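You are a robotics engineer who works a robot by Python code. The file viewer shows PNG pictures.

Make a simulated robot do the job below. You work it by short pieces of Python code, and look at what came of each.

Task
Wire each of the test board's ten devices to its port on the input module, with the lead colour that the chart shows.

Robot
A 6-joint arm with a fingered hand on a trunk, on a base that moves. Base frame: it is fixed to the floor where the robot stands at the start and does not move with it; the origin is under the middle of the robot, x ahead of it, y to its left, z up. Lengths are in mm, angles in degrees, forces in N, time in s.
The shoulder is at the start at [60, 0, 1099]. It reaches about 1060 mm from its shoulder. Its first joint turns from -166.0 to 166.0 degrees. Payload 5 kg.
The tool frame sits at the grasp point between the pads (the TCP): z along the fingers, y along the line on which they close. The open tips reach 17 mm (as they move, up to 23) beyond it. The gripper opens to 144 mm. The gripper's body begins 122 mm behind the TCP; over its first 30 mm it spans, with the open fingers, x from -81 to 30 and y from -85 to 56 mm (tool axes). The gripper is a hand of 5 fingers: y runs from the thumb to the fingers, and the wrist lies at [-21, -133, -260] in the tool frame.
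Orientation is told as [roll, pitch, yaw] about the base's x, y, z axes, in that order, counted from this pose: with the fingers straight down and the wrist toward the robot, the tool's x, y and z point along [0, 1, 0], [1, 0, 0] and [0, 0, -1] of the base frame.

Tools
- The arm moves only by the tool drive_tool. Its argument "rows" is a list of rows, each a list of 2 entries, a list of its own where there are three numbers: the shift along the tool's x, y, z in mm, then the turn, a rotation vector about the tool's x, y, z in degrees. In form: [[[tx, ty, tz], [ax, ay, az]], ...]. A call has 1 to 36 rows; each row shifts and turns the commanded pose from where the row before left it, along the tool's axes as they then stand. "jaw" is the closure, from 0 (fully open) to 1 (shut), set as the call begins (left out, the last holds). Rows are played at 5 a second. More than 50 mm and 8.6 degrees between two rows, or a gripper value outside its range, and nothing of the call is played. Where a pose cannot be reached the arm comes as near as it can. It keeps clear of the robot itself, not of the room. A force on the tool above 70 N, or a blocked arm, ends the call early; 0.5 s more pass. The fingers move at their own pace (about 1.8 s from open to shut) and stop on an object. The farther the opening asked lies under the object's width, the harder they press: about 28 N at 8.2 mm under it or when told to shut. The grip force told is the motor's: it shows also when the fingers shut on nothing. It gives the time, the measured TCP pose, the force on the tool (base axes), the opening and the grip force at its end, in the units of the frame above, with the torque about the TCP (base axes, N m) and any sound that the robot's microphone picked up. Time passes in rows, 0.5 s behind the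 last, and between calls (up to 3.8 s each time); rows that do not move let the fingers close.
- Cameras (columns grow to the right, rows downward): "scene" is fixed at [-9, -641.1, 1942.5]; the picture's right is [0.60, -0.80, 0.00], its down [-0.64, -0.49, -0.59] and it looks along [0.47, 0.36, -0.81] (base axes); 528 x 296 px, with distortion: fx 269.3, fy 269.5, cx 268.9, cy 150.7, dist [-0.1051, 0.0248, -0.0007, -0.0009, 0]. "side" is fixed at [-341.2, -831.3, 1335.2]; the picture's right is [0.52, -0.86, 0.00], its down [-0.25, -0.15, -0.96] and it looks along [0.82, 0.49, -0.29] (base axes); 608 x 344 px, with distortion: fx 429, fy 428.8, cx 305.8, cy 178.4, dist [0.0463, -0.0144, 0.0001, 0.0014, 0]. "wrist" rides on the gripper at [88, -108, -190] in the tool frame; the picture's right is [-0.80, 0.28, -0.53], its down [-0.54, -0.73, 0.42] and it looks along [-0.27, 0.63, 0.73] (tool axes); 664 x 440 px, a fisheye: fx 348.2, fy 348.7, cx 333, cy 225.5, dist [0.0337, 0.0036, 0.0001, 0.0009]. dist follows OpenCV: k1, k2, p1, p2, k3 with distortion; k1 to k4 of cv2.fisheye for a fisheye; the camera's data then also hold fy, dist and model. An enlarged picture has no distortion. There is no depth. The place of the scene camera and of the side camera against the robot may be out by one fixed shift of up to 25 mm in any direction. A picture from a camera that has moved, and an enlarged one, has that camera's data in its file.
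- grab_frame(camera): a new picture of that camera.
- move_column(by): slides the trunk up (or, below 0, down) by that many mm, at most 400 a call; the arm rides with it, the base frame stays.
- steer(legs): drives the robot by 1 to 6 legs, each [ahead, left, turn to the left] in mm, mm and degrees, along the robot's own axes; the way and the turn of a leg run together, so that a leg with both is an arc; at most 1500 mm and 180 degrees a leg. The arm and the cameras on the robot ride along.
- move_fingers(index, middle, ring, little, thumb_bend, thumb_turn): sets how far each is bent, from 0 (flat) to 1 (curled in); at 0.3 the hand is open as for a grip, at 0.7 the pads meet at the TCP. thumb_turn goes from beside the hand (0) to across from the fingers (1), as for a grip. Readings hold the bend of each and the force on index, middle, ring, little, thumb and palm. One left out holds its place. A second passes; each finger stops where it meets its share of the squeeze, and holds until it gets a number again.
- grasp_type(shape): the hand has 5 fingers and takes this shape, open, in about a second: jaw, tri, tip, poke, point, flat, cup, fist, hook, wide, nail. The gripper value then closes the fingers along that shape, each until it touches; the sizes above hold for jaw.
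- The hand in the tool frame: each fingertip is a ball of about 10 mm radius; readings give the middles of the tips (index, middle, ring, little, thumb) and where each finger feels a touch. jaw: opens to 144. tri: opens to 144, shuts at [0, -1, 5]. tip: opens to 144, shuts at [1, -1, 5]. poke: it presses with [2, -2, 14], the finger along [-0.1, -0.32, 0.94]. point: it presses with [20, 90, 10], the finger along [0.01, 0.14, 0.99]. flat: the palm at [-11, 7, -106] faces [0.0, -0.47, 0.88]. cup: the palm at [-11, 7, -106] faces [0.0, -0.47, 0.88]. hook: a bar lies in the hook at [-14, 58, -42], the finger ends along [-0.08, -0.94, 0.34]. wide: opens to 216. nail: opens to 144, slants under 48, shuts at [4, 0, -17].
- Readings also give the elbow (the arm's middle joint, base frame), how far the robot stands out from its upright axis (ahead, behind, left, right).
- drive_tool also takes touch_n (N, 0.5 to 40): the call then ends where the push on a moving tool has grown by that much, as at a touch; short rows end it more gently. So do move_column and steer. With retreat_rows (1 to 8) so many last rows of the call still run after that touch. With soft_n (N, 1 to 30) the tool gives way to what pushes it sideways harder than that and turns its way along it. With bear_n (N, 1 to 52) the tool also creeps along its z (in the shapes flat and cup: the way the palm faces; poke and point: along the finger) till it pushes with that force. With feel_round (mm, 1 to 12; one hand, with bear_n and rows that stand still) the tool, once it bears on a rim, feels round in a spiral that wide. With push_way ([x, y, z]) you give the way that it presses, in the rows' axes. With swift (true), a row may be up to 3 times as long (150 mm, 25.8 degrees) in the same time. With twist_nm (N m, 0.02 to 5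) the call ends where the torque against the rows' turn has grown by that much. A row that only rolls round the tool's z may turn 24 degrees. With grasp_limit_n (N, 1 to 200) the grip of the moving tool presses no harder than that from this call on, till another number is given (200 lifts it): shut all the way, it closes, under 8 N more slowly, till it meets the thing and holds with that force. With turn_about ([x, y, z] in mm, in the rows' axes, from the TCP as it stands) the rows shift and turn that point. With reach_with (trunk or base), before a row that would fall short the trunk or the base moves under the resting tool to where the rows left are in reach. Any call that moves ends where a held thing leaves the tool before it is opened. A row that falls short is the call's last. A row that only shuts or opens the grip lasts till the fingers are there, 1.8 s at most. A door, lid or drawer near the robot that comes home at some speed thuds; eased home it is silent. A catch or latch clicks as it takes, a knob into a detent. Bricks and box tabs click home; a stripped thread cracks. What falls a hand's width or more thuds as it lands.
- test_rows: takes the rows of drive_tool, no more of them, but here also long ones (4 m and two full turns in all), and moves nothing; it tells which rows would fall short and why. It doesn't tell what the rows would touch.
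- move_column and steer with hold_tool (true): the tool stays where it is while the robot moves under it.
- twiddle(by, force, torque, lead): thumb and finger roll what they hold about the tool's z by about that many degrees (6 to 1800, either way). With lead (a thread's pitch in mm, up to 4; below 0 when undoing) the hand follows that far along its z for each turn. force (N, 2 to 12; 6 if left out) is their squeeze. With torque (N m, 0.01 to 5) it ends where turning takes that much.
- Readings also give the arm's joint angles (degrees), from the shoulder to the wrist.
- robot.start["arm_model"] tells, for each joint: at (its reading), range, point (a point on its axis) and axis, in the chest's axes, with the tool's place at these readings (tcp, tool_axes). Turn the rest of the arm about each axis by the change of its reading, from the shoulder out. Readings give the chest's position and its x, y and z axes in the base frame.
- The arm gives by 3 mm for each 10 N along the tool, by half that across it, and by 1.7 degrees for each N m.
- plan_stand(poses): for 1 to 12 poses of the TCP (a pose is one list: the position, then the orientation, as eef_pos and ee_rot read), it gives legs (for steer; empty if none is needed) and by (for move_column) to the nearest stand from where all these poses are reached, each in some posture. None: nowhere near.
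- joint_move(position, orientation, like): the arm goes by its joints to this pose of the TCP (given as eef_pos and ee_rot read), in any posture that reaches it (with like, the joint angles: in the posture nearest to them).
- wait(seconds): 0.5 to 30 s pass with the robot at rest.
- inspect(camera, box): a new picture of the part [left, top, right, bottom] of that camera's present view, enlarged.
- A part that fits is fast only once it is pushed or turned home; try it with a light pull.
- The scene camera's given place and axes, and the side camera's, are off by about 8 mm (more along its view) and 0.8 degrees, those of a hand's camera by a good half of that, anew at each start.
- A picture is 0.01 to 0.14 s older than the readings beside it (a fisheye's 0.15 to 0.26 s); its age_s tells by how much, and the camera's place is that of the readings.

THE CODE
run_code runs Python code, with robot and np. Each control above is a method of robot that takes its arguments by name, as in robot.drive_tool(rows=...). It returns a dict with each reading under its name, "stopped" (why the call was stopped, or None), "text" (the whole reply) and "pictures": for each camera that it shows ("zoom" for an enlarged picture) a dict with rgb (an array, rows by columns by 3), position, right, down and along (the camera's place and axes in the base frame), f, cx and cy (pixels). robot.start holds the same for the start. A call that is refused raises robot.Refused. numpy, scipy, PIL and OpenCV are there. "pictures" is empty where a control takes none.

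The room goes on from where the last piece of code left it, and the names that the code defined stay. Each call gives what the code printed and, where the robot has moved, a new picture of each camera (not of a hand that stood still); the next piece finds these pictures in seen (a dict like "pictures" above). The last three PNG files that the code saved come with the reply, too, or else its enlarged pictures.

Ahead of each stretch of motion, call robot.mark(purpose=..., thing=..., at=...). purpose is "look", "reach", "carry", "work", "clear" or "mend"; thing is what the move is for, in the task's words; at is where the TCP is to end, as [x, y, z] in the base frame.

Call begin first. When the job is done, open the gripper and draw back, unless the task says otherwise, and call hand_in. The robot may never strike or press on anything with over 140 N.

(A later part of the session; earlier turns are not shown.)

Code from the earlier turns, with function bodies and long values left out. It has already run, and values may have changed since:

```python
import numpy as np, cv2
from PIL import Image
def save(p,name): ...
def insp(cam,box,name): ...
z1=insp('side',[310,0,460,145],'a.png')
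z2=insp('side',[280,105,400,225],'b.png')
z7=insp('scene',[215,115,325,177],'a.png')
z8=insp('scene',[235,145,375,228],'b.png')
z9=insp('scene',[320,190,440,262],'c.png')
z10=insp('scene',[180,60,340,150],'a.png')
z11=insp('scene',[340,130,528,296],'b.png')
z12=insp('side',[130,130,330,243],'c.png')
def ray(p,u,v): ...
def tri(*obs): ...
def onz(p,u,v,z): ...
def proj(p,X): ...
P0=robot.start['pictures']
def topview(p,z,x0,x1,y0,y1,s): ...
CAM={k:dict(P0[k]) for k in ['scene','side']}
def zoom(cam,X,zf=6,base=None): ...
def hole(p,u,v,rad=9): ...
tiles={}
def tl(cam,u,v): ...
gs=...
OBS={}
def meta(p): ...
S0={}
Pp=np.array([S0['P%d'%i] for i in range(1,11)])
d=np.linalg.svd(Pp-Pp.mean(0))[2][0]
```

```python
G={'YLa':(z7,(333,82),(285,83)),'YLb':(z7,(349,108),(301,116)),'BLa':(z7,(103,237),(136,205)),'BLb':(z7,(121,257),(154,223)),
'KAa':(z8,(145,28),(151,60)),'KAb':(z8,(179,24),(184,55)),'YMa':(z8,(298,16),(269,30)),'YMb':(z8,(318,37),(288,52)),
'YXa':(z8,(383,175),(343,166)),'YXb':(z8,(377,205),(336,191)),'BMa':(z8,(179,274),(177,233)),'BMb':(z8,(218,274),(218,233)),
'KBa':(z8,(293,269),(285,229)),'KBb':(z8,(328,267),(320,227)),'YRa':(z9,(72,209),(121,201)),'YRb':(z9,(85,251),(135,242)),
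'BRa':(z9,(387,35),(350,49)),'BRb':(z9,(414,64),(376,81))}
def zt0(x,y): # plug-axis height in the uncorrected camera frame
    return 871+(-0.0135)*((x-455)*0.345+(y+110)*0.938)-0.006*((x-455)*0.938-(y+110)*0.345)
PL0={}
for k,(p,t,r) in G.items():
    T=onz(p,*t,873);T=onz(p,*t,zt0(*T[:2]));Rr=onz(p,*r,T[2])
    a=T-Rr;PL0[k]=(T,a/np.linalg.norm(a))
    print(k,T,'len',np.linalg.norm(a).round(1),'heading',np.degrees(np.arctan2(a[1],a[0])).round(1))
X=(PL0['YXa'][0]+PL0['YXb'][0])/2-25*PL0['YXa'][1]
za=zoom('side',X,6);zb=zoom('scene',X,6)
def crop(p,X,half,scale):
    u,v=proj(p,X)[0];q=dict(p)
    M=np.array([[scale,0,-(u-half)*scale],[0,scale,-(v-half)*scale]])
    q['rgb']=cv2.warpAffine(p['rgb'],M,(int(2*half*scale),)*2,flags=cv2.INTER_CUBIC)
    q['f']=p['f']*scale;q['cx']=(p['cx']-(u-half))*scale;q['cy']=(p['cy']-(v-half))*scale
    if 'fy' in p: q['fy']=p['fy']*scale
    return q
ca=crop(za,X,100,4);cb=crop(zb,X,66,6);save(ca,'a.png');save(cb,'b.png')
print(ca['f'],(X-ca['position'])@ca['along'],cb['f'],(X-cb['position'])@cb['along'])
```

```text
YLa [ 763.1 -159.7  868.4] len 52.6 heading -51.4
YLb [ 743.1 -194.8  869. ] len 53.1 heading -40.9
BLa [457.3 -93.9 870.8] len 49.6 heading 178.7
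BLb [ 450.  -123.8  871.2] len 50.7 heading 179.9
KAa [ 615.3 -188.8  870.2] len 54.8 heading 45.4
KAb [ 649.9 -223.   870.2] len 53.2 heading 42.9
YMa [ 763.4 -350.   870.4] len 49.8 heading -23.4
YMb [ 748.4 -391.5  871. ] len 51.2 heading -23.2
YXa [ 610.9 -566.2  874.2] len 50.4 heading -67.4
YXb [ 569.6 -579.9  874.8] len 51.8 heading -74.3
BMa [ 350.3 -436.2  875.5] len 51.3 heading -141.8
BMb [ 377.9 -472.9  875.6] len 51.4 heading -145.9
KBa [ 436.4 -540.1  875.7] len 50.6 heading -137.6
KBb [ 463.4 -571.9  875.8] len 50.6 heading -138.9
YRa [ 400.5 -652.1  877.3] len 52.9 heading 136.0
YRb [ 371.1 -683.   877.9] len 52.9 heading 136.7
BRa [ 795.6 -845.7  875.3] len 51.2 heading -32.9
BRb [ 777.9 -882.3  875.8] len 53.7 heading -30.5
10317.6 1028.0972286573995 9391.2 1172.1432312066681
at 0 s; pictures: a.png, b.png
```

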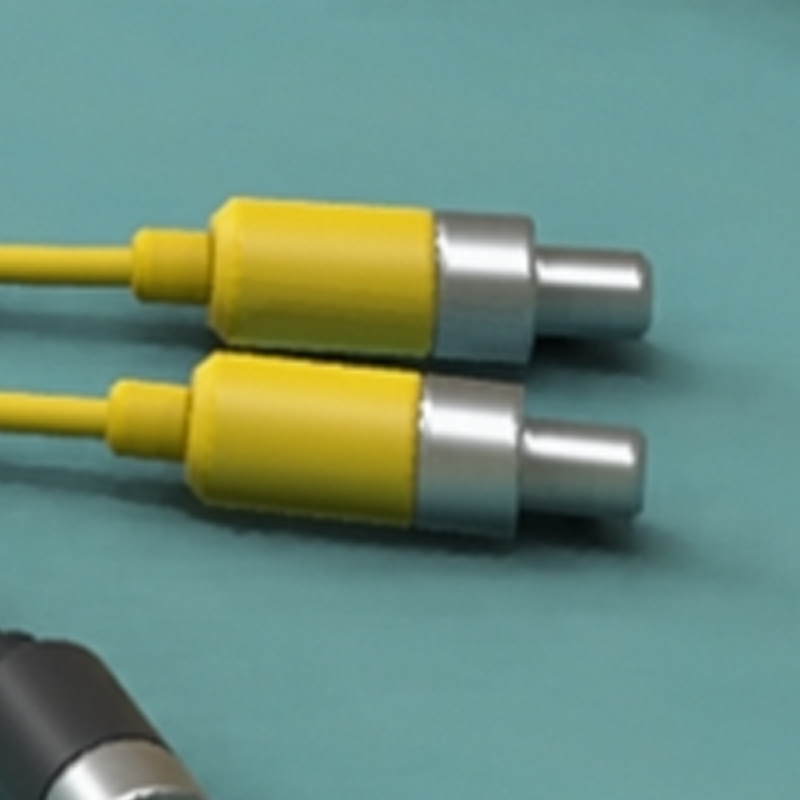

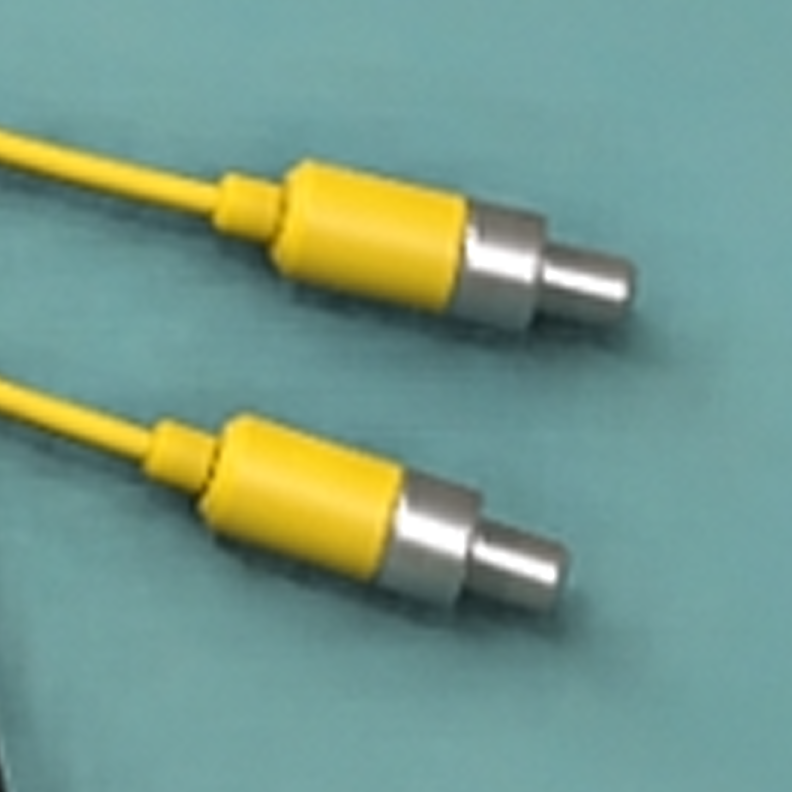

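```python
from scipy.spatial.transform import Rotation as Rot, Slerp
from scipy.optimize import least_squares
AM=robot.start['arm_model']
JI=[0,1,3,4,5,6]
Q0=np.array(AM['at'])[JI];RNG=np.array(AM['range'])[JI];AX=np.array(AM['axis'])[JI];AX/=np.linalg.norm(AX,axis=1)[:,None];PT=np.array(AM['point'])[JI]
RT0=np.array(AM['tool_axes']).T;TCP0=np.array(AM['tcp'])
RD=np.array([[0,1,0],[1,0,0],[0,0,-1.]]).T
def rpy2R(e): return Rot.from_euler('xyz',e,degrees=True).as_matrix()@RD
def R2rpy(R): return Rot.from_matrix(R@RD.T).as_euler('xyz',degrees=True)
def rv(v): return Rot.from_rotvec(np.radians(np.array(v,float))).as_matrix()
def fk(q,full=False):
    R=np.eye(3);t=np.zeros(3);pts=[];axs=[]
    for i in range(6):
        pts.append(R@PT[i]+t);axs.append(R@AX[i])
        Ri=rv(AX[i]*(q[i]-Q0[i]));t=R@(PT[i]-Ri@PT[i])+t;R=R@Ri
    if full: return R@TCP0+t,R@RT0,np.array(pts),np.array(axs)
    return R@TCP0+t,R@RT0
def ik(p,R,q,chest,it=40):
    cp,cR=chest;p=cR.T@(np.array(p)-cp);R=cR.T@R;q=np.array(q,float)
    for _ in range(it):
        x,Rx,pts,axs=fk(q,True)
        e=np.r_[(p-x)/300,Rot.from_matrix(R@Rx.T).as_rotvec()]
        if np.linalg.norm(e)<1e-4: return q,True
        J=np.vstack([np.cross(axs,x-pts).T/300,axs.T])
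        dq=J.T@np.linalg.solve(J@J.T+1e-4*np.eye(6),e)
        m=np.abs(dq).max()
        if m>0.4:dq*=0.4/m
        q+=np.degrees(dq)
    return q,False
def wrap(a): return (a+180)%360-180
def ikall(p,R,chest):
    out=[]
    d=chest[1].T@(np.array(p)+R@np.array([-21,-133,-260])-chest[0])-[60,0,0];j1=-np.degrees(np.arctan2(d[1],d[0]))
    for j4,j5,j6 in [(0,60,0),(90,60,90),(-90,60,-90),(90,60,-90),(-90,60,90),(170,60,170)]:
        q,ok=ik(p,R,[j1,20,70,j4,j5,j6],chest,80)
        if ok:
            q=wrap(q)
            if q[4]<0: q=wrap(np.r_[q[:3],q[3]+180,-q[4],q[5]+180])
            return q
    return None
def chest_of(r): return np.array(r['chest position']),np.array(r['chest axes']).T
NB=np.array([0.9384,-0.3456,0]);UB=np.array([0.3456,0.9384,0]);ZZ=np.array([0,0,1.])
HB=np.degrees(np.arctan2(NB[1],NB[0]))
def Rg(head,tilt,roll=0):
    # plug axis along heading 'head'; fingers lean forward by tilt; roll about the plug axis
    a=np.array([np.cos(np.radians(head)),np.sin(np.radians(head)),0]);y=np.cross(-ZZ,a)
    R=np.stack([a,y,-ZZ],1)@rv([0,tilt,0])
    return rv(a*roll)@R
print(Rg(0,35).round(2).tolist())
ch=chest_of(robot.start)
for k in ['P1','P10','D1','D5','D10']:
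    for roll in (0,30): print(k,roll,ikall(S0[k]-21*NB,Rg(HB,35,roll),ch))
for k,(T,a) in PL0.items():
    print(k,ikall(T-33*a,Rg(np.degrees(np.arctan2(a[1],a[0])),35),ch))
```

```text
[[0.82, 0.0, 0.57], [0.0, -1.0, 0.0], [0.57, 0.0, -0.82]]
P1 0 [ -1.5  47.8  76.1 -78.1  67.8 139.9]
P1 30 [  8.8  39.4  84.6 -40.2  39.9 132.6]
P10 0 [ 31.3  42.2  85.3 -80.5  37.2 137.7]
P10 30 [ 41.7  44.   75.9 -10.5  35.1  80.5]
D1 0 [-13.   55.6  47.4 -78.5  93.9 118.5]
D1 30 [ -4.4  41.1  66.5 -44.1  63.7 129.6]
D5 0 [ 10.9  34.   83.4 -74.3  60.8 128.5]
D5 30 [ 22.   30.4  83.1 -28.4  45.9 106.2]
D10 0 [ 44.3  41.9  69.7 -54.   35.9 100.2]
D10 30 [ 53.   53.   45.2 -10.5  61.5  58. ]
YLa [ -6.5  57.5  64.8 -76.1  99.6 145.9]
YLb [ -3.3  47.2  84.  -76.9  81.4 152.8]
BLa [  21.4   49.4   79.5  -14.8  116.5 -144.8]
BLb [  23.7   50.3   77.9  -18.7  119.1 -148.5]
KAa [  36.7   21.9  129.5  117.7   31.4 -107.7]
KAb [  36.6   26.1  122.2  116.8   28.1 -102.6]
YMa [ 14.6  43.3  90.9 -85.5  51.7 151.4]
YMb [ 19.   42.9  91.6 -86.9  47.9 151.5]
YXa [ 29.1  56.4  66.1 -77.4  83.2 141.6]
YXb [ 31.1  56.1  66.4 -77.2  87.2 142.8]
BMa [ 38.3  54.8  68.7 -64.2 128.4 163.2]
BMb [ 40.3  66.3  47.3 -77.3 147.5 148.1]
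KBa None
KBb None
YRa None
YRb None
BRa None
BRb None
at 0 s; pictures: none, as the robot has not moved
```

```python
robot.mark(purpose='reach',thing='plug of the first lead',at=[316,228,1294])
r=robot.grasp_type(shape='tip');print(r['text']);LAST=r
z=zoom('scene',[290,228,1370],4);save(z,'a.png')
z=zoom('side',[290,228,1390],3.5);save(z,'b.png')
```

```text
time_s: 0.9
eef_pos: [316.1, 228.3, 1293.7]
ee_rot: [-0.2, 0.0, -0.2]
force: [0.4, 0.8, 0.1]
moment: [-0.01, 0.03, -0.03]
width: 140.0
grip_force: 0.0
shape: tip
bend: [0.32, 0.9, 0.92, 0.93, 0.31, 0.97]
finger forces: [0.1, 0.0, 0.1, 0.0, 0.0, 0.0]
fingertips: [[-0.1, 76.3, 5.6], [-13.6, -5.1, -59.6], [-36.1, -10.8, -71.5], [-51.3, -11.7, -81.6], [-0.2, -82.9, 2.8]]
joint angles: [-59.3, -31.4, 0.0, 108.3, -62.4, 100.2, 26.6]
elbow: [-16.9, -131.2, 1419.6]
trunk travel left (down, up): [-508.0, 82.0]
robot x, y, heading: [0.6, -0.4, -0.1]
stands out: [405.0, 319.0, 333.0, 319.0]
chest position: [-0.3, 2.0, 1098.7]
chest axes: [[1.0, 0.0, 0.0002], [0.0, 1.0, -0.0006], [-0.0002, 0.0006, 1.0]]
at 1 s; pictures: scene, wrist, side, a.png, b.png
```

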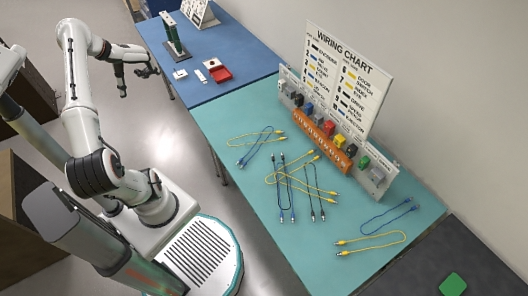

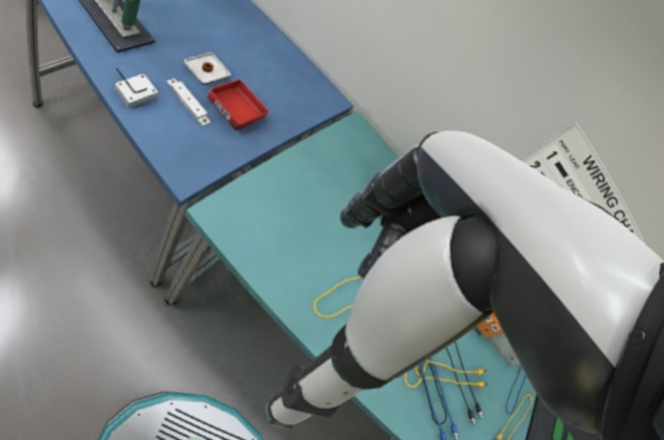

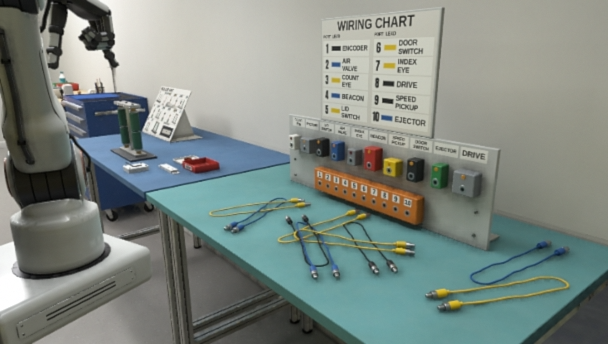

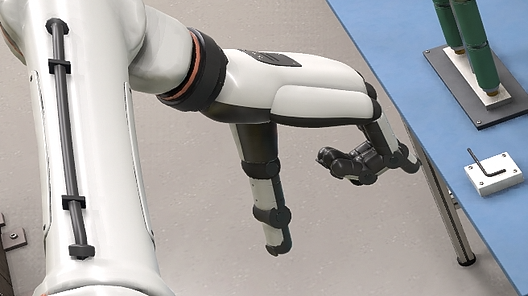

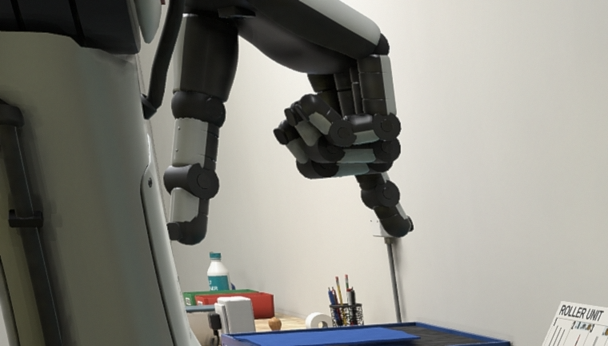

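```python
zA=insp('scene',[0,60,260,296],'a.png')
zB=insp('scene',[130,150,300,296],'b.png')
zC=insp('side',[440,130,608,344],'c.png')
for n in 'abc':
    im=Image.open(n+'.png');im.resize((im.width*2,im.height*2),Image.LANCZOS).save(n+'.png')
```

```text
a.png (296, 528, 3) {'position': array([  -9. , -641.1, 1942.5]), 'right': array([ 0.6, -0.8,  0. ]), 'down': array([-0.6, -0.5, -0.6]), 'along': array([ 0.5,  0.4, -0.8]), 'f': 304.4, 'cx': 340.0, 'cy': 112.7, 'age_s': 0.1}
b.png (296, 528, 3) {'position': array([  -9. , -641.1, 1942.5]), 'right': array([ 0.6, -0.8,  0. ]), 'down': array([-0.6, -0.5, -0.6]), 'along': array([ 0.5,  0.4, -0.8]), 'f': 515.9, 'cx': 373.8, 'cy': 1.3, 'age_s': 0.1}
c.png (346, 608, 3) {'position': array([-341.2, -831.3, 1335.2]), 'right': array([ 0.5, -0.9,  0. ]), 'down': array([-0.2, -0.1, -1. ]), 'along': array([ 0.8,  0.5, -0.3]), 'f': 699.4, 'cx': 96.5, 'cy': 78.4, 'age_s': 0.066}
at 1 s; pictures: a.png, b.png, c.png
```

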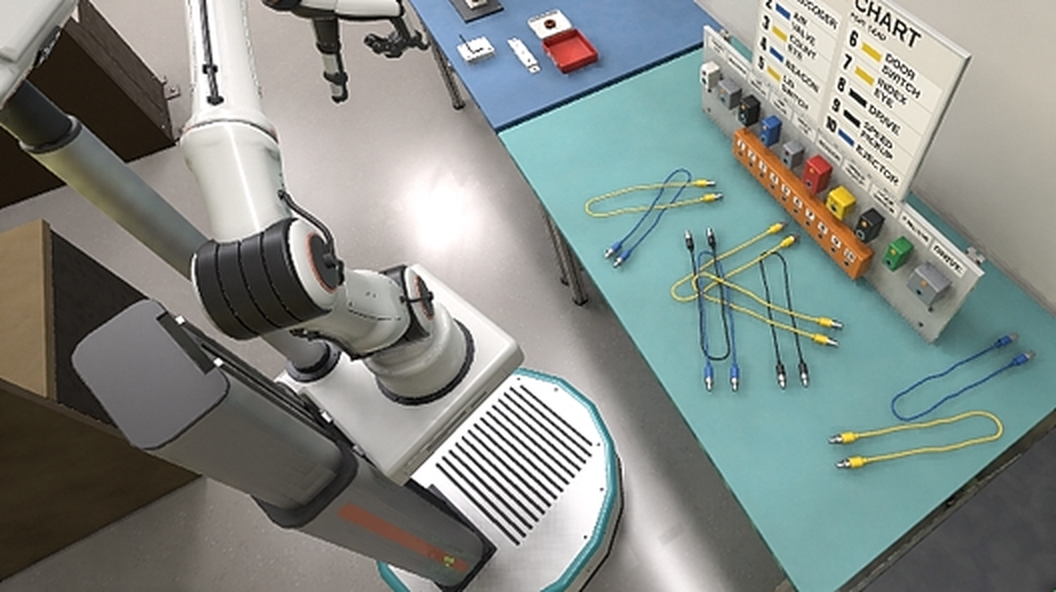

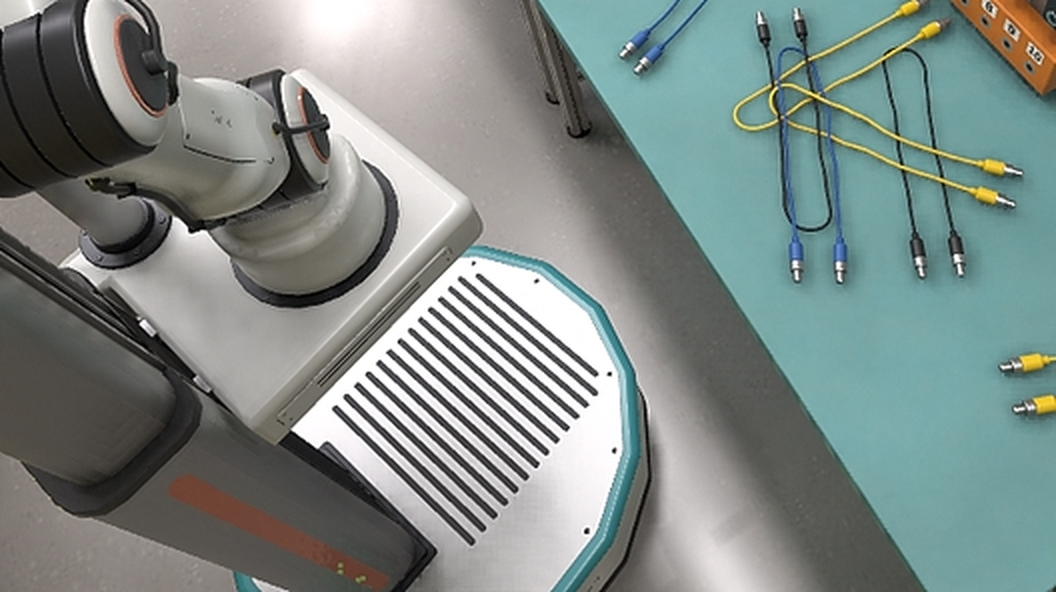

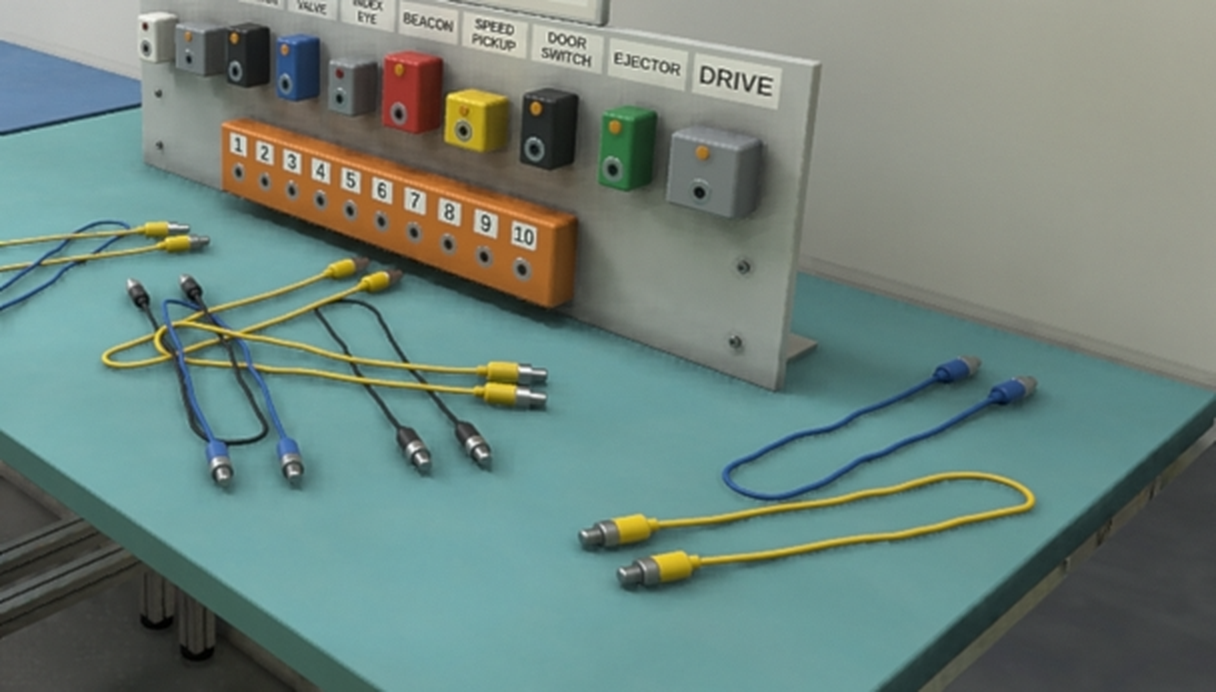

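```python
def sn(X): X=np.array(X,float);return np.array([-50.4-X@UB,X@NB,X[2]])
def XYZ(s,n,z): return -(s+50.4)*UB+n*NB+z*ZZ
ps,pc=P0['side'],P0['scene']
for nm,o in {'board TL':((z2,159,27),(z10,327,14)),'board TR':((zC,818/2,61/2),(zA,985/2,273/2)),'board BR':((zC,778/2,388/2),(z9,240,48)),'board BL':((z2,162,215),(z10,325,135)),
  'chart TR':((z1,440,20),(zA,969/2,57/2)),'chart TL':((z1,152,46),(pc,307,20)),'platform FR':((z12 and ps,148,250),(zB,478/2,212/2)),
  'table back R':((zC,1216/2,395/2),(z11,348,136)),'table back L':((z12,486,100),(z10,326,43))}.items():
    X,e=tri(*o);print(nm,sn(X),e)
for k in S0: print(k,sn(S0[k]))
```

```text
board TL [-394.9  886.  1108.3] [1.0, 1.0]
board TR [ 384.8  892.1 1120.2] [3.0, 3.0]
board BR [388.5 883.  876.8] [0.1, 0.1]
board BL [-380.9  879.3  867.6] [0.7, 0.7]
chart TR [ 207.   888.6 1423.1] [2.1, 2.1]
chart TL [-219.8  884.4 1418.3] [1.8, 1.8]
platform FR [  8.3 222.4 933.2] [2.5, 2.5]
table back R [ 595.3 1121.5  877.5] [3.0, 3.0]
table back L [-595.4 1031.1  864.1] [3.5, 3.5]
D1 [-334.6  848.  1011.7]
D2 [-260.9  848.5 1012.3]
D3 [-187.   848.7 1013.2]
D4 [-112.5  848.4 1014.4]
D5 [ -38.2  847.9 1015.5]
D6 [  35.7  847.9 1016.3]
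D7 [ 109.4  848.3 1017.1]
D8 [ 183.3  848.3 1018.1]
D9 [ 257.2  847.6 1019.4]
D10 [ 331.   847.1 1021. ]
P1 [-179.8  847.9  909.6]
P2 [-139.5  847.8  910.3]
P3 [-99.5 847.8 910.7]
P4 [-60.  848.3 911. ]
P5 [-20.  848.1 911.6]
P6 [ 19.7 848.4 912. ]
P7 [ 59.8 848.3 912.6]
P8 [ 99.6 848.4 913.1]
P9 [140.1 847.6 914.1]
P10 [179.8 847.7 914.6]
at 1 s; pictures: none, as the robot has not moved
```

```python
ZT=866.0
def hand_spheres(w=25):
    h=w/2+10
    return np.array([[0,h,5,10],[3,h+14,-12,11],[8,max(55,h+20),-40,12],[12,45,-95,15],[-14,45,-45,12],[-14,15,-45,11],[-38,42,-52,12],[-37,10,-55,11],[-60,35,-65,11],[-55,8,-68,10],
     [0,-h,4,10],[0,-h-12,-25,13],[3,-55,-70,17],[5,-65,-130,28],[-25,10,-120,45],[-60,20,-110,22],[-25,-45,-165,52],[-21,-90,-205,52],[-21,-133,-260,62],[88,-108,-190,35]],float)
def boxes():
    return {'table':([-1900,415,0],[1500,1125,ZT]),'board':([-392,882,ZT],[392,930,1122]),'chart':([-220,882,1110],[212,905,1425]),'wall':([-3000,1120,0],[3000,1300,3000]),
      'module':([-205,847,880],[205,885,965]),'devices':([-365,847,990],[365,885,1065])}
def snv(X): X=np.atleast_2d(X);return np.stack([-50.4-X@UB,X@NB,X[:,2]],1)
def clearance(p,R,q=None,chest=None,w=25,skip_tips=False):
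    H=hand_spheres(w)
    if skip_tips:H=np.delete(H,[0,1,10],0)
    C=H[:,:3]@R.T+p;r=H[:,3]
    if q is not None:
        pts=fk(q,True)[2]@chest[1].T+chest[0]
        t=np.linspace(0,1,6)[:,None]
        A=np.vstack([pts[1]+(pts[2]-pts[1])*t,pts[2]+(pts[4]-pts[2])*t]);C=np.vstack([C,A]);r=np.r_[r,[85]*6,[70]*6]
    c=snv(C);out={}
    for k,(lo,hi) in boxes().items():
        d=np.linalg.norm(np.maximum(np.maximum(np.array(lo)-c,c-np.array(hi)),0),axis=1)-r
        out[k]=(d.min(),int(d.argmin()))
    k=min(out,key=lambda k:out[k][0]);return out[k][0],k,out[k][1]
def stand(s,n,z=1098.7,head=HB): return XYZ(s,n,z),rv([0,0,head])
WC_p=np.array([88,-108,-190.]);pw=P0['wrist'];R_=rpy2R(robot.start['ee_rot'])
WC_R=R_.T@np.stack([pw['right'],pw['down'],pw['along']],1);print(WC_R.T.round(3).tolist(),R_.T@(pw['position']-np.array(robot.start['eef_pos'])))
def wcam(p,R):
    d=meta(P0['wrist']);M=R@WC_R;d.update(position=p+R@WC_p,right=M[:,0],down=M[:,1],along=M[:,2]);return d
gs_,gn_=np.meshgrid(np.linspace(-350,330,12),np.linspace(935,1090,5));GP=np.array([XYZ(a,b,ZT) for a,b in zip(gs_.ravel(),gn_.ravel())])
def vis(p,R):
    c=wcam(p,R);uv=proj(c,GP);fr=(GP-c['position'])@c['along']>0
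    ok=fr&(uv[:,0]>10)&(uv[:,0]<654)&(uv[:,1]>10)&(uv[:,1]<430)&((uv[:,1]<120)|(uv[:,0]<310))
    o=sn(c['position']);g=snv(GP)
    if o[1]<895:
        t=(895-o[1])/(g[:,1]-o[1]);x=o+(g-o)*t[:,None]
        ok&=~(((abs(x[:,0])<392)&(x[:,2]<1120))|((abs(x[:,0])<218)&(x[:,2]<1425)))
    return ok.mean()
rng=np.random.default_rng(0)
for bs,bn in [(-150,110),(-220,110)]:
    chs=stand(bs,bn);res=[]
    for i in range(6000):
        R=Rg(HB+rng.uniform(-40,60),rng.uniform(0,60),rng.uniform(-30,50))
        cam=XYZ(rng.uniform(-600,-250),rng.uniform(905,990),rng.uniform(1100,1400));p=cam-R@WC_p
        W=p+R@np.array([-21,-133,-260]);D=np.linalg.norm(W-(chs[0]+60*NB))
        if D>750: continue
        v=vis(p,R)
        if v<0.8: continue
        cl=clearance(p,R)
        if cl[0]<40: continue
        res.append((v,D,cl,p,R))
    res.sort(key=lambda x:-x[0]+x[1]/1000)
    print(bs,bn,len(res))
    for v,D,cl,p,R in res[:6]: print(round(v,2),round(D),cl,sn(p),R2rpy(R),'cam',sn(p+R@WC_p),ikall(p,R,chs))
```

```text
[[-0.796, 0.286, -0.534], [-0.544, -0.724, 0.423], [-0.266, 0.627, 0.732]] [  86.  -110.3 -187.8]
-150 110 1
0.88 745 (np.float64(43.62130790376789), 'board', 10) [-247.4  824.9 1150. ] [  13.9  -15.9 -126.2] cam [-390.4  907.4 1318.1] [ -26.2   48.7   40.  -113.7  150.6   60.6]
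-220 110 4
0.9 746 (np.float64(58.72013264733198), 'chart', 2) [-279.7  815.3 1184.1] [   4.3  -24.  -117.5] cam [-447.3  910.9 1319.4] [ -24.6   48.    39.3 -125.9  155.8   39.5]
0.9 750 (np.float64(45.98013963299678), 'devices', 3) [-415.7  793.6  939.5] [   3.9  -13.8 -125.9] cam [-541.3  906.7 1103.6] [-31.5  65.8  36.7 -97.7 147.6  74.5]
0.87 719 (np.float64(44.06778622871718), 'chart', 3) [-197.1  817.9 1148.7] [   2.   -11.7 -118.3] cam [-329.2  918.7 1315.7] [-14.3  38.9  53.  -94.1 130.7  60.3]
0.83 749 (np.float64(40.19129167906601), 'chart', 2) [-317.3  892.6 1182.2] [  10.6  -11.7 -102.5] cam [-469.8  923.9 1359. ] [-23.1  45.9  37.6 -91.2 120.4  60.4]
at 1 s; pictures: none, as the robot has not moved
```

```python
from scipy.ndimage import uniform_filter1d
def pose_of(r): return np.array(r['eef_pos'],float),rpy2R(r['ee_rot'])
def q_of(r): return np.array(r['joint angles'],float)[JI]
def ang(Ra,Rb): return np.degrees(np.linalg.norm(Rot.from_matrix(Ra.T@Rb).as_rotvec()))
def mkpath(wps,v=45,w=7.8,smooth=2.0):
    # wps: (p,R[,mm per row]); returns one pose per row, corners rounded, eased at both ends
    K=20;Ps=[wps[0][0]];Qs=[Rot.from_matrix(wps[0][1]).as_quat()]
    for a,b in zip(wps[:-1],wps[1:]):
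        vv=b[2] if len(b)>2 else v
        n=max(1,int(np.ceil(K*max(np.linalg.norm(b[0]-a[0])/vv,ang(a[1],b[1])/w))))
        t=np.arange(1,n+1)/n
        Ps+=list(a[0]+(b[0]-a[0])*t[:,None]);Qs+=list(Slerp([0,1],Rot.from_matrix([a[1],b[1]]))(t).as_quat())
    Ps=np.array(Ps);Qs=np.array(Qs)
    for i in range(1,len(Qs)):
        if Qs[i]@Qs[i-1]<0:Qs[i]*=-1
    m=int(smooth*K)|1;h=m//2
    f=lambda A:uniform_filter1d(np.vstack([np.repeat(A[:1],h,0),A,np.repeat(A[-1:],h,0)]),m,axis=0,mode='nearest')
    Ps=f(Ps);Qs=f(Qs)
    n=max(1,int(np.ceil((len(Ps)-1)/K)));idx=np.round(np.linspace(0,len(Ps)-1,n+1)).astype(int)
    return [(Ps[i],Rot.from_quat(Qs[i]).as_matrix()) for i in idx]
def torows(path):
    return [[(a[1].T@(b[0]-a[0])).round(3).tolist(),np.degrees(Rot.from_matrix(a[1].T@b[1]).as_rotvec()).round(3).tolist()] for a,b in zip(path[:-1],path[1:])]
def simulate(path,q,chest,w=25,verbose=True):
    Q=[];okall=True;cl=[]
    for p,R in path:
        q,ok=ik(p,R,q,chest);okall&=ok;Q.append(q.copy());cl.append(clearance(p,R,q,chest,w,True))
    Q=np.array(Q);marg=np.minimum(Q-RNG[:,0],RNG[:,1]-Q).min(0);c=min(cl,key=lambda c:c[0])
    info=dict(ok=okall,margin=marg,minJ5=np.abs(Q[:,4]).min(),step=np.abs(np.diff(Q,axis=0)).max(),clear=c,Q=Q,n=len(path)-1)
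    if verbose: print('rows',len(path)-1,'ik',okall,'q end',Q[-1],'limit margin %.0f (J%d)'%(marg.min(),marg.argmin()+1),'min|J5| %.0f'%info['minJ5'],'max step %.0f'%info['step'],'clear %.0f %s #%d'%c)
    return info
chs=stand(-170,130)
for s,n,z,tl_,ro in [(-270,835,1170,0,5),(-260,835,1170,5,5),(-250,840,1160,5,10),(-280,850,1175,5,10),(-290,855,1180,8,10),(-300,860,1185,10,5)]:
    R=Rg(HB,tl_,ro);p=XYZ(s,n,z);q=ikall(p,R,chs)
    print((s,n,z,tl_,ro),vis(p,R),q,clearance(p,R,q,chs),sn(p+R@WC_p))
```

```text
(-270, 835, 1170, 0, 5) 1.0 [-18.7  40.   41.9 -82.5 135.7  50.9] (np.float64(19.97147328172582), 'chart', 3) [-361.   923.  1368.7]
(-260, 835, 1170, 5, 5) 1.0 [-18.5  33.3  53.2 -74.6 122.7  64.3] (np.float64(28.297073664242703), 'chart', 3) [-350.4  906.1 1375.6]
(-250, 840, 1160, 5, 10) 1.0 [-15.5  32.   55.3 -66.8 117.5  66. ] (np.float64(23.296904064242767), 'chart', 3) [-322.2  911.1 1372.7]
(-280, 850, 1175, 5, 10) 1.0 [-17.8  37.4  44.7 -72.3 126.3  60.5] (np.float64(13.296564864242782), 'chart', 3) [-352.2  921.1 1387.7]
(-290, 855, 1180, 8, 10) 1.0 [-18.9  36.2  46.2 -70.9 123.   65.4] (np.float64(14.131684049803287), 'chart', 2) [-361.6  915.7 1396.1]
(-300, 860, 1185, 10, 5) 0.9666666666666667 [-21.8  38.1  44.  -77.7 125.3  66. ] (np.float64(18.197183422319288), 'chart', 2) [-390.   913.7 1396. ]
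at 1 s; pictures: none, as the robot has not moved
```

```python
res=[]
for s in (-330,-300,-270):
  for n in (805,820,835):
    for z in (1110,1140,1170):
      for hd in (0,-8,-16):
        for tl_ in (0,6,12):
          for ro in (0,8):
            R=Rg(HB+hd,tl_,ro);p=XYZ(s,n,z);W=p+R@np.array([-21,-133,-260]);D=np.linalg.norm(W-(chs[0]+60*NB))
            cl=clearance(p,R);cam=sn(p+R@WC_p)
            if D<740 and cl[0]>40 and cam[1]>908: res.append((cl[0],(s,n,z,hd,tl_,ro),round(D),vis(p,R),cam))
res.sort(key=lambda x:-x[0])
for x in res[:10]:print(x)
```

```text
(np.float64(66.36492180702987), (-270, 805, 1170, -16, 0, 8), 739, np.float64(0.9833333333333333), array([-323.1,  911.8, 1373.2]))
(np.float64(62.7334261959964), (-300, 805, 1140, -16, 0, 8), 734, np.float64(0.9), array([-353.1,  911.8, 1343.2]))
(np.float64(62.73342619599629), (-270, 805, 1140, -16, 0, 8), 725, np.float64(0.9333333333333333), array([-323.1,  911.8, 1343.2]))
(np.float64(62.14221283844806), (-270, 805, 1140, -16, 0, 0), 738, np.float64(0.9666666666666667), array([-349.6,  919.4, 1330. ]))
(np.float64(53.32102169138486), (-330, 820, 1140, 0, 0, 0), 740, np.float64(1.0), array([-438.,  908., 1330.]))
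(np.float64(52.76068778171532), (-330, 820, 1140, 0, 0, 8), 733, np.float64(0.9833333333333333), array([-410.5,  908. , 1343.2]))
(np.float64(48.26461100010832), (-270, 820, 1140, -16, 0, 8), 738, np.float64(0.95), array([-323.1,  926.8, 1343.2]))
(np.float64(47.512701967289196), (-270, 835, 1170, -16, 12, 0), 733, np.float64(1.0), array([-361. ,  909.6, 1374.1]))
(np.float64(47.116236516125426), (-300, 820, 1140, -16, 6, 0), 740, np.float64(1.0), array([-385.2,  914.8, 1338.2]))
(np.float64(47.11623651612532), (-270, 820, 1140, -16, 6, 0), 729, np.float64(1.0), array([-355.2,  914.8, 1338.2]))
at 1 s; pictures: none, as the robot has not moved
```

```python
def leg_to(s,n,head=HB):
    x,y,h=LAST['robot x, y, heading'];d=XYZ(s,n,0)[:2]-[x,y];th=head-h
    a=np.radians(-(h+th/2));v=np.array([[np.cos(a),-np.sin(a)],[np.sin(a),np.cos(a)]])@d/np.sinc(np.radians(th)/2/np.pi)
    return [round(float(v[0]),1),round(float(v[1]),1),round(float(th),1)]
def brief(r):
    p,R=pose_of(r)
    print('t',r['time_s'],'stopped',r['stopped'],'| sn',sn(p),'rpy',r['ee_rot'],'| F',r['force'],'M',r['moment'],'| w',r['width'],'grip',r['grip_force'],'ff',r['finger forces'],'| q',q_of(r))
    extra=[l for l in r['text'].split('\n') if l.split(':')[0] not in r and not l.startswith('at ')]
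    if extra: print('   ',extra)
    for k in r:
        if 'sound' in k or 'heard' in k: print('   ',k,r[k])
pL,RL=XYZ(-320,818,1135),Rg(HB-6,2,4)
robot.mark(purpose='look',thing='third black lead, hidden strip behind the test board',at=pL.round().tolist())
leg=leg_to(-170,130);print(leg)
LAST=robot.steer(legs=[leg]);print(LAST['text'])
p,R=pose_of(LAST)
pth=mkpath([(p,R),(pL,RL)]);simulate(pth,q_of(LAST),chest_of(LAST))
print(robot.test_rows(rows=torows(pth))['text'])
```

```text
[149.0, 95.8, -20.1]
time_s: 2.7
eef_pos: [536.9, 172.1, 1291.9]
ee_rot: [-0.2, 0.1, -20.1]
force: [1.0, 0.0, 0.9]
moment: [0.0, 0.0, 0.0]
width: 140.0
grip_force: 0.0
shape: tip
bend: [0.32, 0.93, 0.95, 0.96, 0.32, 0.97]
finger forces: [0.0, 0.1, 0.1, 0.1, 0.1, 0.1]
fingertips: [[0.1, 76.6, 6.0], [-12.9, -5.9, -66.0], [-35.0, -10.3, -78.4], [-51.2, -12.8, -86.5], [-0.2, -82.9, 2.8]]
joint angles: [-59.3, -31.5, 0.0, 108.3, -62.3, 100.3, 26.5]
elbow: [103.4, -47.7, 1421.0]
trunk travel left (down, up): [-508.0, 82.0]
robot x, y, heading: [163.5, 66.4, -20.3]
stands out: [405.0, 319.0, 333.0, 319.0]
chest position: [163.3, 68.0, 1098.9]
chest axes: [[0.939, -0.344, 0.0001], [0.344, 0.939, -0.0007], [0.0002, 0.0007, 1.0]]
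rows 15 ik True q end [-23.6  40.2  47.1 -81.3 135.6  64.4] limit margin 28 (J5) min|J5| 98 max step 10 clear 60 board #8
every row is in reach
fingertips at the last pose, as now bent (base frame): [[828.0, -97.0, 1125.0], [848.0, -22.0, 1202.0], [829.0, -9.0, 1213.0], [815.0, -1.0, 1222.0], [898.0, 45.0, 1139.0]]
at 3 s; pictures: scene, wrist, side
```

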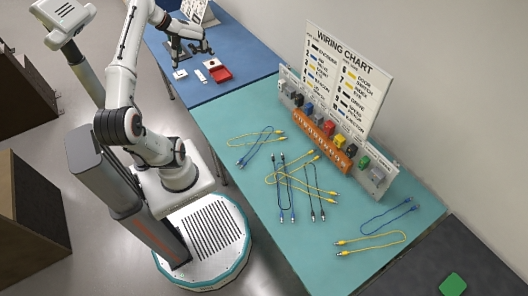

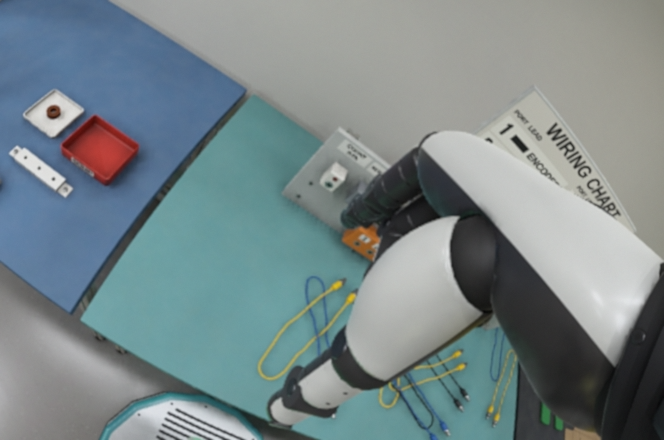

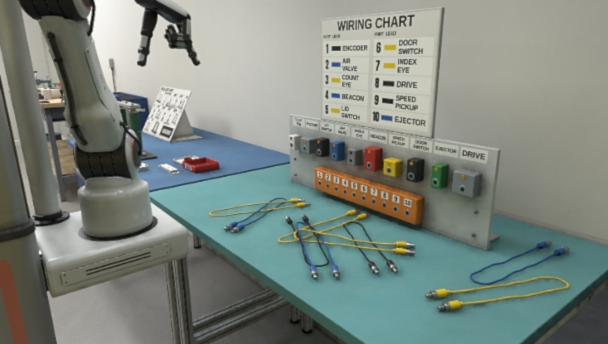

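```python
WV=[]  # wrist views kept for calibration
def keep(name,pts,zf=5):
    p,R=pose_of(LAST);base=robot.grab_frame(camera='wrist')['pictures']['wrist']
    d=dict(name=name,p=p,R=R,base=base,z={k:zoom('wrist',X,zf,base) for k,X in pts.items()});WV.append(d)
    M=np.stack([base['right'],base['down'],base['along']],1)
    print('cam in tool',R.T@(base['position']-p),np.degrees(Rot.from_matrix(WC_R.T@R.T@M).as_rotvec()).round(2).tolist())
    return d
def sheet(ims,name,cols=3,size=440):
    ims=[cv2.resize(i,(size,int(size*i.shape[0]/i.shape[1])),interpolation=cv2.INTER_AREA if i.shape[1]>size else cv2.INTER_CUBIC) for i in ims]
    H=max(i.shape[0] for i in ims);ims=[np.pad(i,((0,H-i.shape[0]),(0,0),(0,0))) for i in ims]
    while len(ims)%cols: ims.append(np.zeros_like(ims[0]))
    Image.fromarray(np.vstack([np.hstack(ims[i:i+cols]) for i in range(0,len(ims),cols)])).save(name)
d=keep('v1',{'D1':S0['D1'],'P1':S0['P1'],'YL':PL0['YLa'][0],'YX':PL0['YXb'][0],'YR':PL0['YRa'][0],'BM':PL0['BMb'][0]})
sheet([z['rgb'] for z in d['z'].values()],'a.png')
print(meta(d['z']['D1']))
def drive(path,**kw):
    global LAST
    rows=torows(path)
    for i in range(0,len(rows),36):
        LAST=robot.drive_tool(rows=rows[i:i+36],**kw)
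        if LAST['stopped']: break
    brief(LAST);p,R=pose_of(LAST);print('   err',snv(p)[0]-snv(path[-1][0])[0],round(ang(R,path[-1][1]),2))
    return LAST
r=drive(pth,jaw=0.8)
print(r['fingertips'],r['bend'])
```

```text
cam in tool [  87.5 -109.1 -188.1] [0.13, 0.13, 0.09]
{'position': array([ 465.1,  292.3, 1479.9]), 'right': array([-0. , -0.8,  0.5]), 'down': array([-0.9, -0.3, -0.4]), 'along': array([ 0.5, -0.5, -0.7]), 'f': 1664.3, 'cx': 298.8, 'cy': 558.2, 'age_s': 0.178}
t 6.4 stopped None | sn [-320.7  820.4 1134.8] rpy [2.1, 4.0, -116.3] | F [-0.3, 0.7, 0.0] M [0.0, 0.02, 0.0] | w 28.2 grip 0.0 ff [0.0, 0.0, 0.0, 0.0, 0.1, 0.1] | q [-23.5  39.8  47.4 -81.  135.1  64.8]
   err [-0.7  2.3 -0.2] 0.13
[[0.5, 23.7, 6.1], [-11.4, -5.1, -67.3], [-35.0, -10.3, -78.4], [-50.9, -11.8, -88.0], [-0.3, -25.0, 4.5]] [0.62, 0.93, 0.95, 0.96, 0.62, 1.0]
at 6 s; pictures: scene, wrist, side, a.png
```

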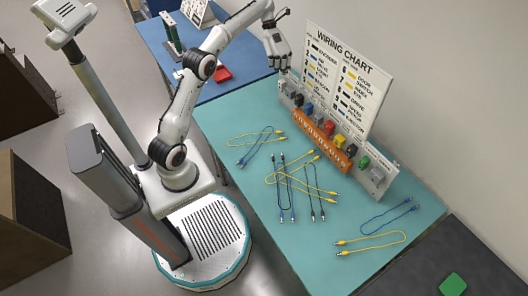

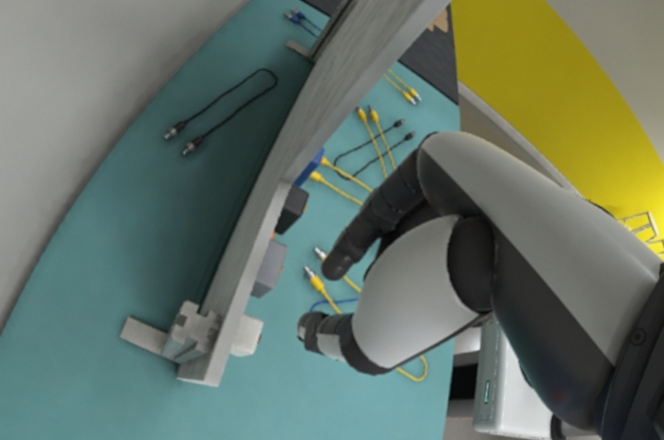

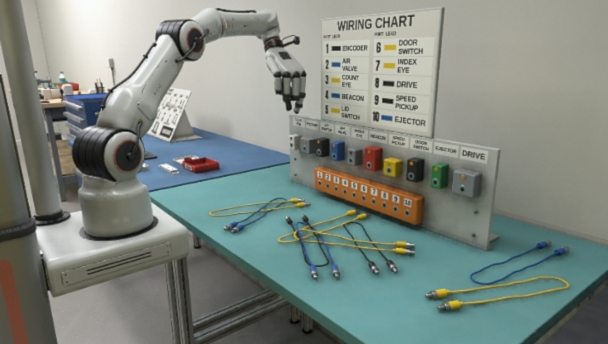

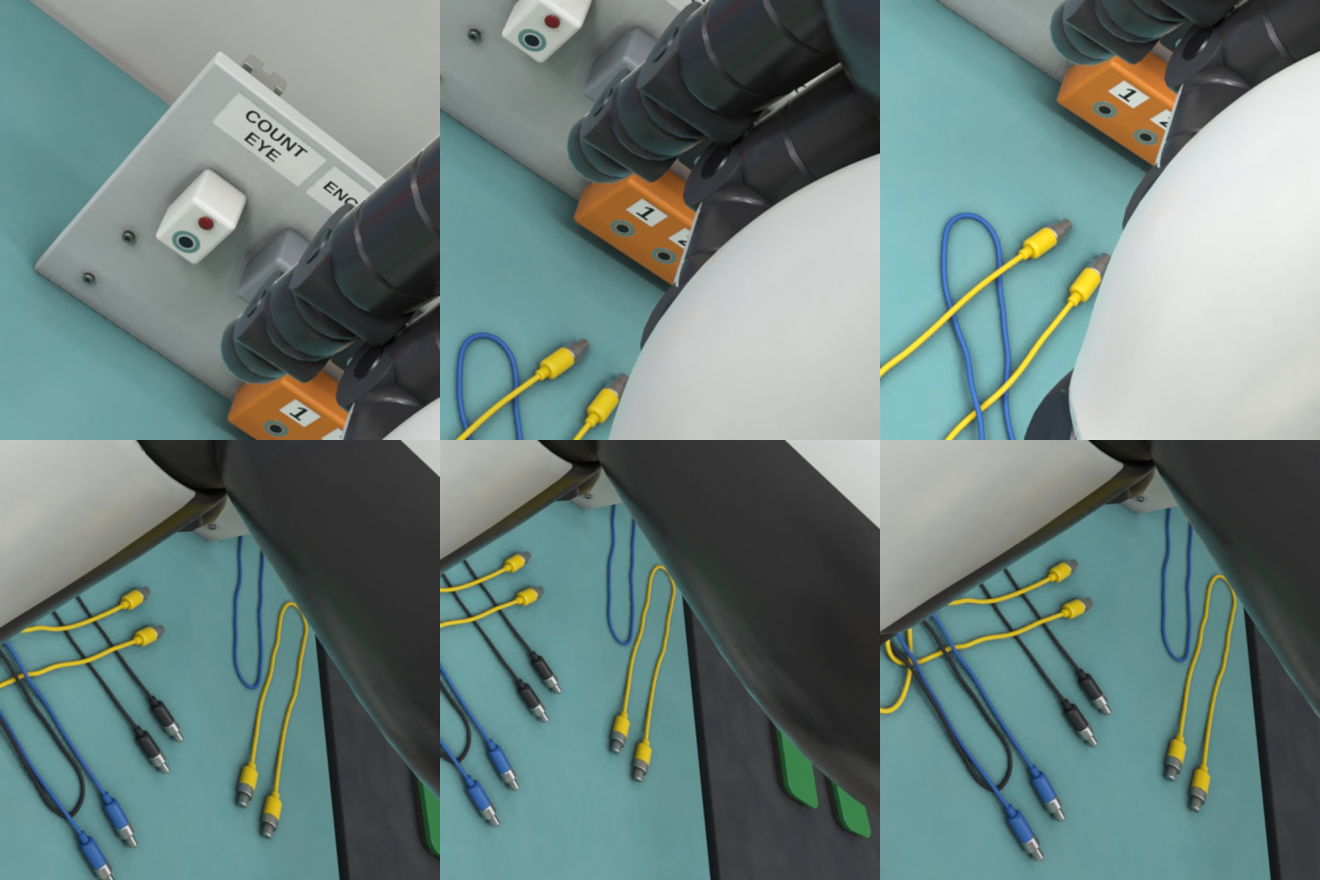

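```python
pw=seen['wrist']
A=onz(pw,166,137,873);B=onz(pw,184,153,873);C=onz(pw,272,73,868)
print('tips',sn(A),sn(B),'rear',sn(onz(pw,187,122,873)),sn(onz(pw,204,137,873)),'loop',sn(C))
print('wall foot',[sn(onz(pw,u,v,866)) for u,v in [(2,335),(60,235),(130,128),(240,8)]])
print('board foot',[sn(onz(pw,u,v,866)) for u,v in [(178,377),(300,90)]],'feet',[sn(onz(pw,u,v,870)) for u,v in [(121,336),(130,318),(287,45),(291,39)]])
p,R=pose_of(LAST)
d=keep('v2',{'KH':(A+B)/2,'KHloop':(A+B)/4+C/2,'post':XYZ(-370,920,950),'YL':PL0['YLa'][0],'YX':PL0['YXb'][0],'BR':PL0['BRa'][0]},4.5)
sheet([z['rgb'] for z in d['z'].values()],'a.png',3,520)
z=zoom('side',p+[0,0,60],4);z2_=zoom('scene',p+[0,0,60],4);sheet([z['rgb'],z2_['rgb']],'b.png',2,800)
```

```text
tips [ -84.6 1042.9  873. ] [ -95.4 1003.5  873. ] rear [ -38.5 1029.6  873. ] [-49.5 991.  873. ] loop [187.4 955.1 868. ]
wall foot [array([-446.5, 1099.1,  866. ]), array([-297.1, 1094.8,  866. ]), array([ -96.6, 1103.5,  866. ]), array([ 355.9, 1115.3,  866. ])]
board foot [array([-394. ,  873.6,  866. ]), array([187., 886., 866.])] feet [array([-376.1,  958.8,  870. ]), array([-350.5,  957.7,  870. ]), array([305.4, 964.5, 870. ]), array([337.2, 965.5, 870. ])]
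cam in tool [  86.  -108.2 -189.3] [-0.02, 0.01, 0.01]
at 6 s; pictures: a.png, b.png
```

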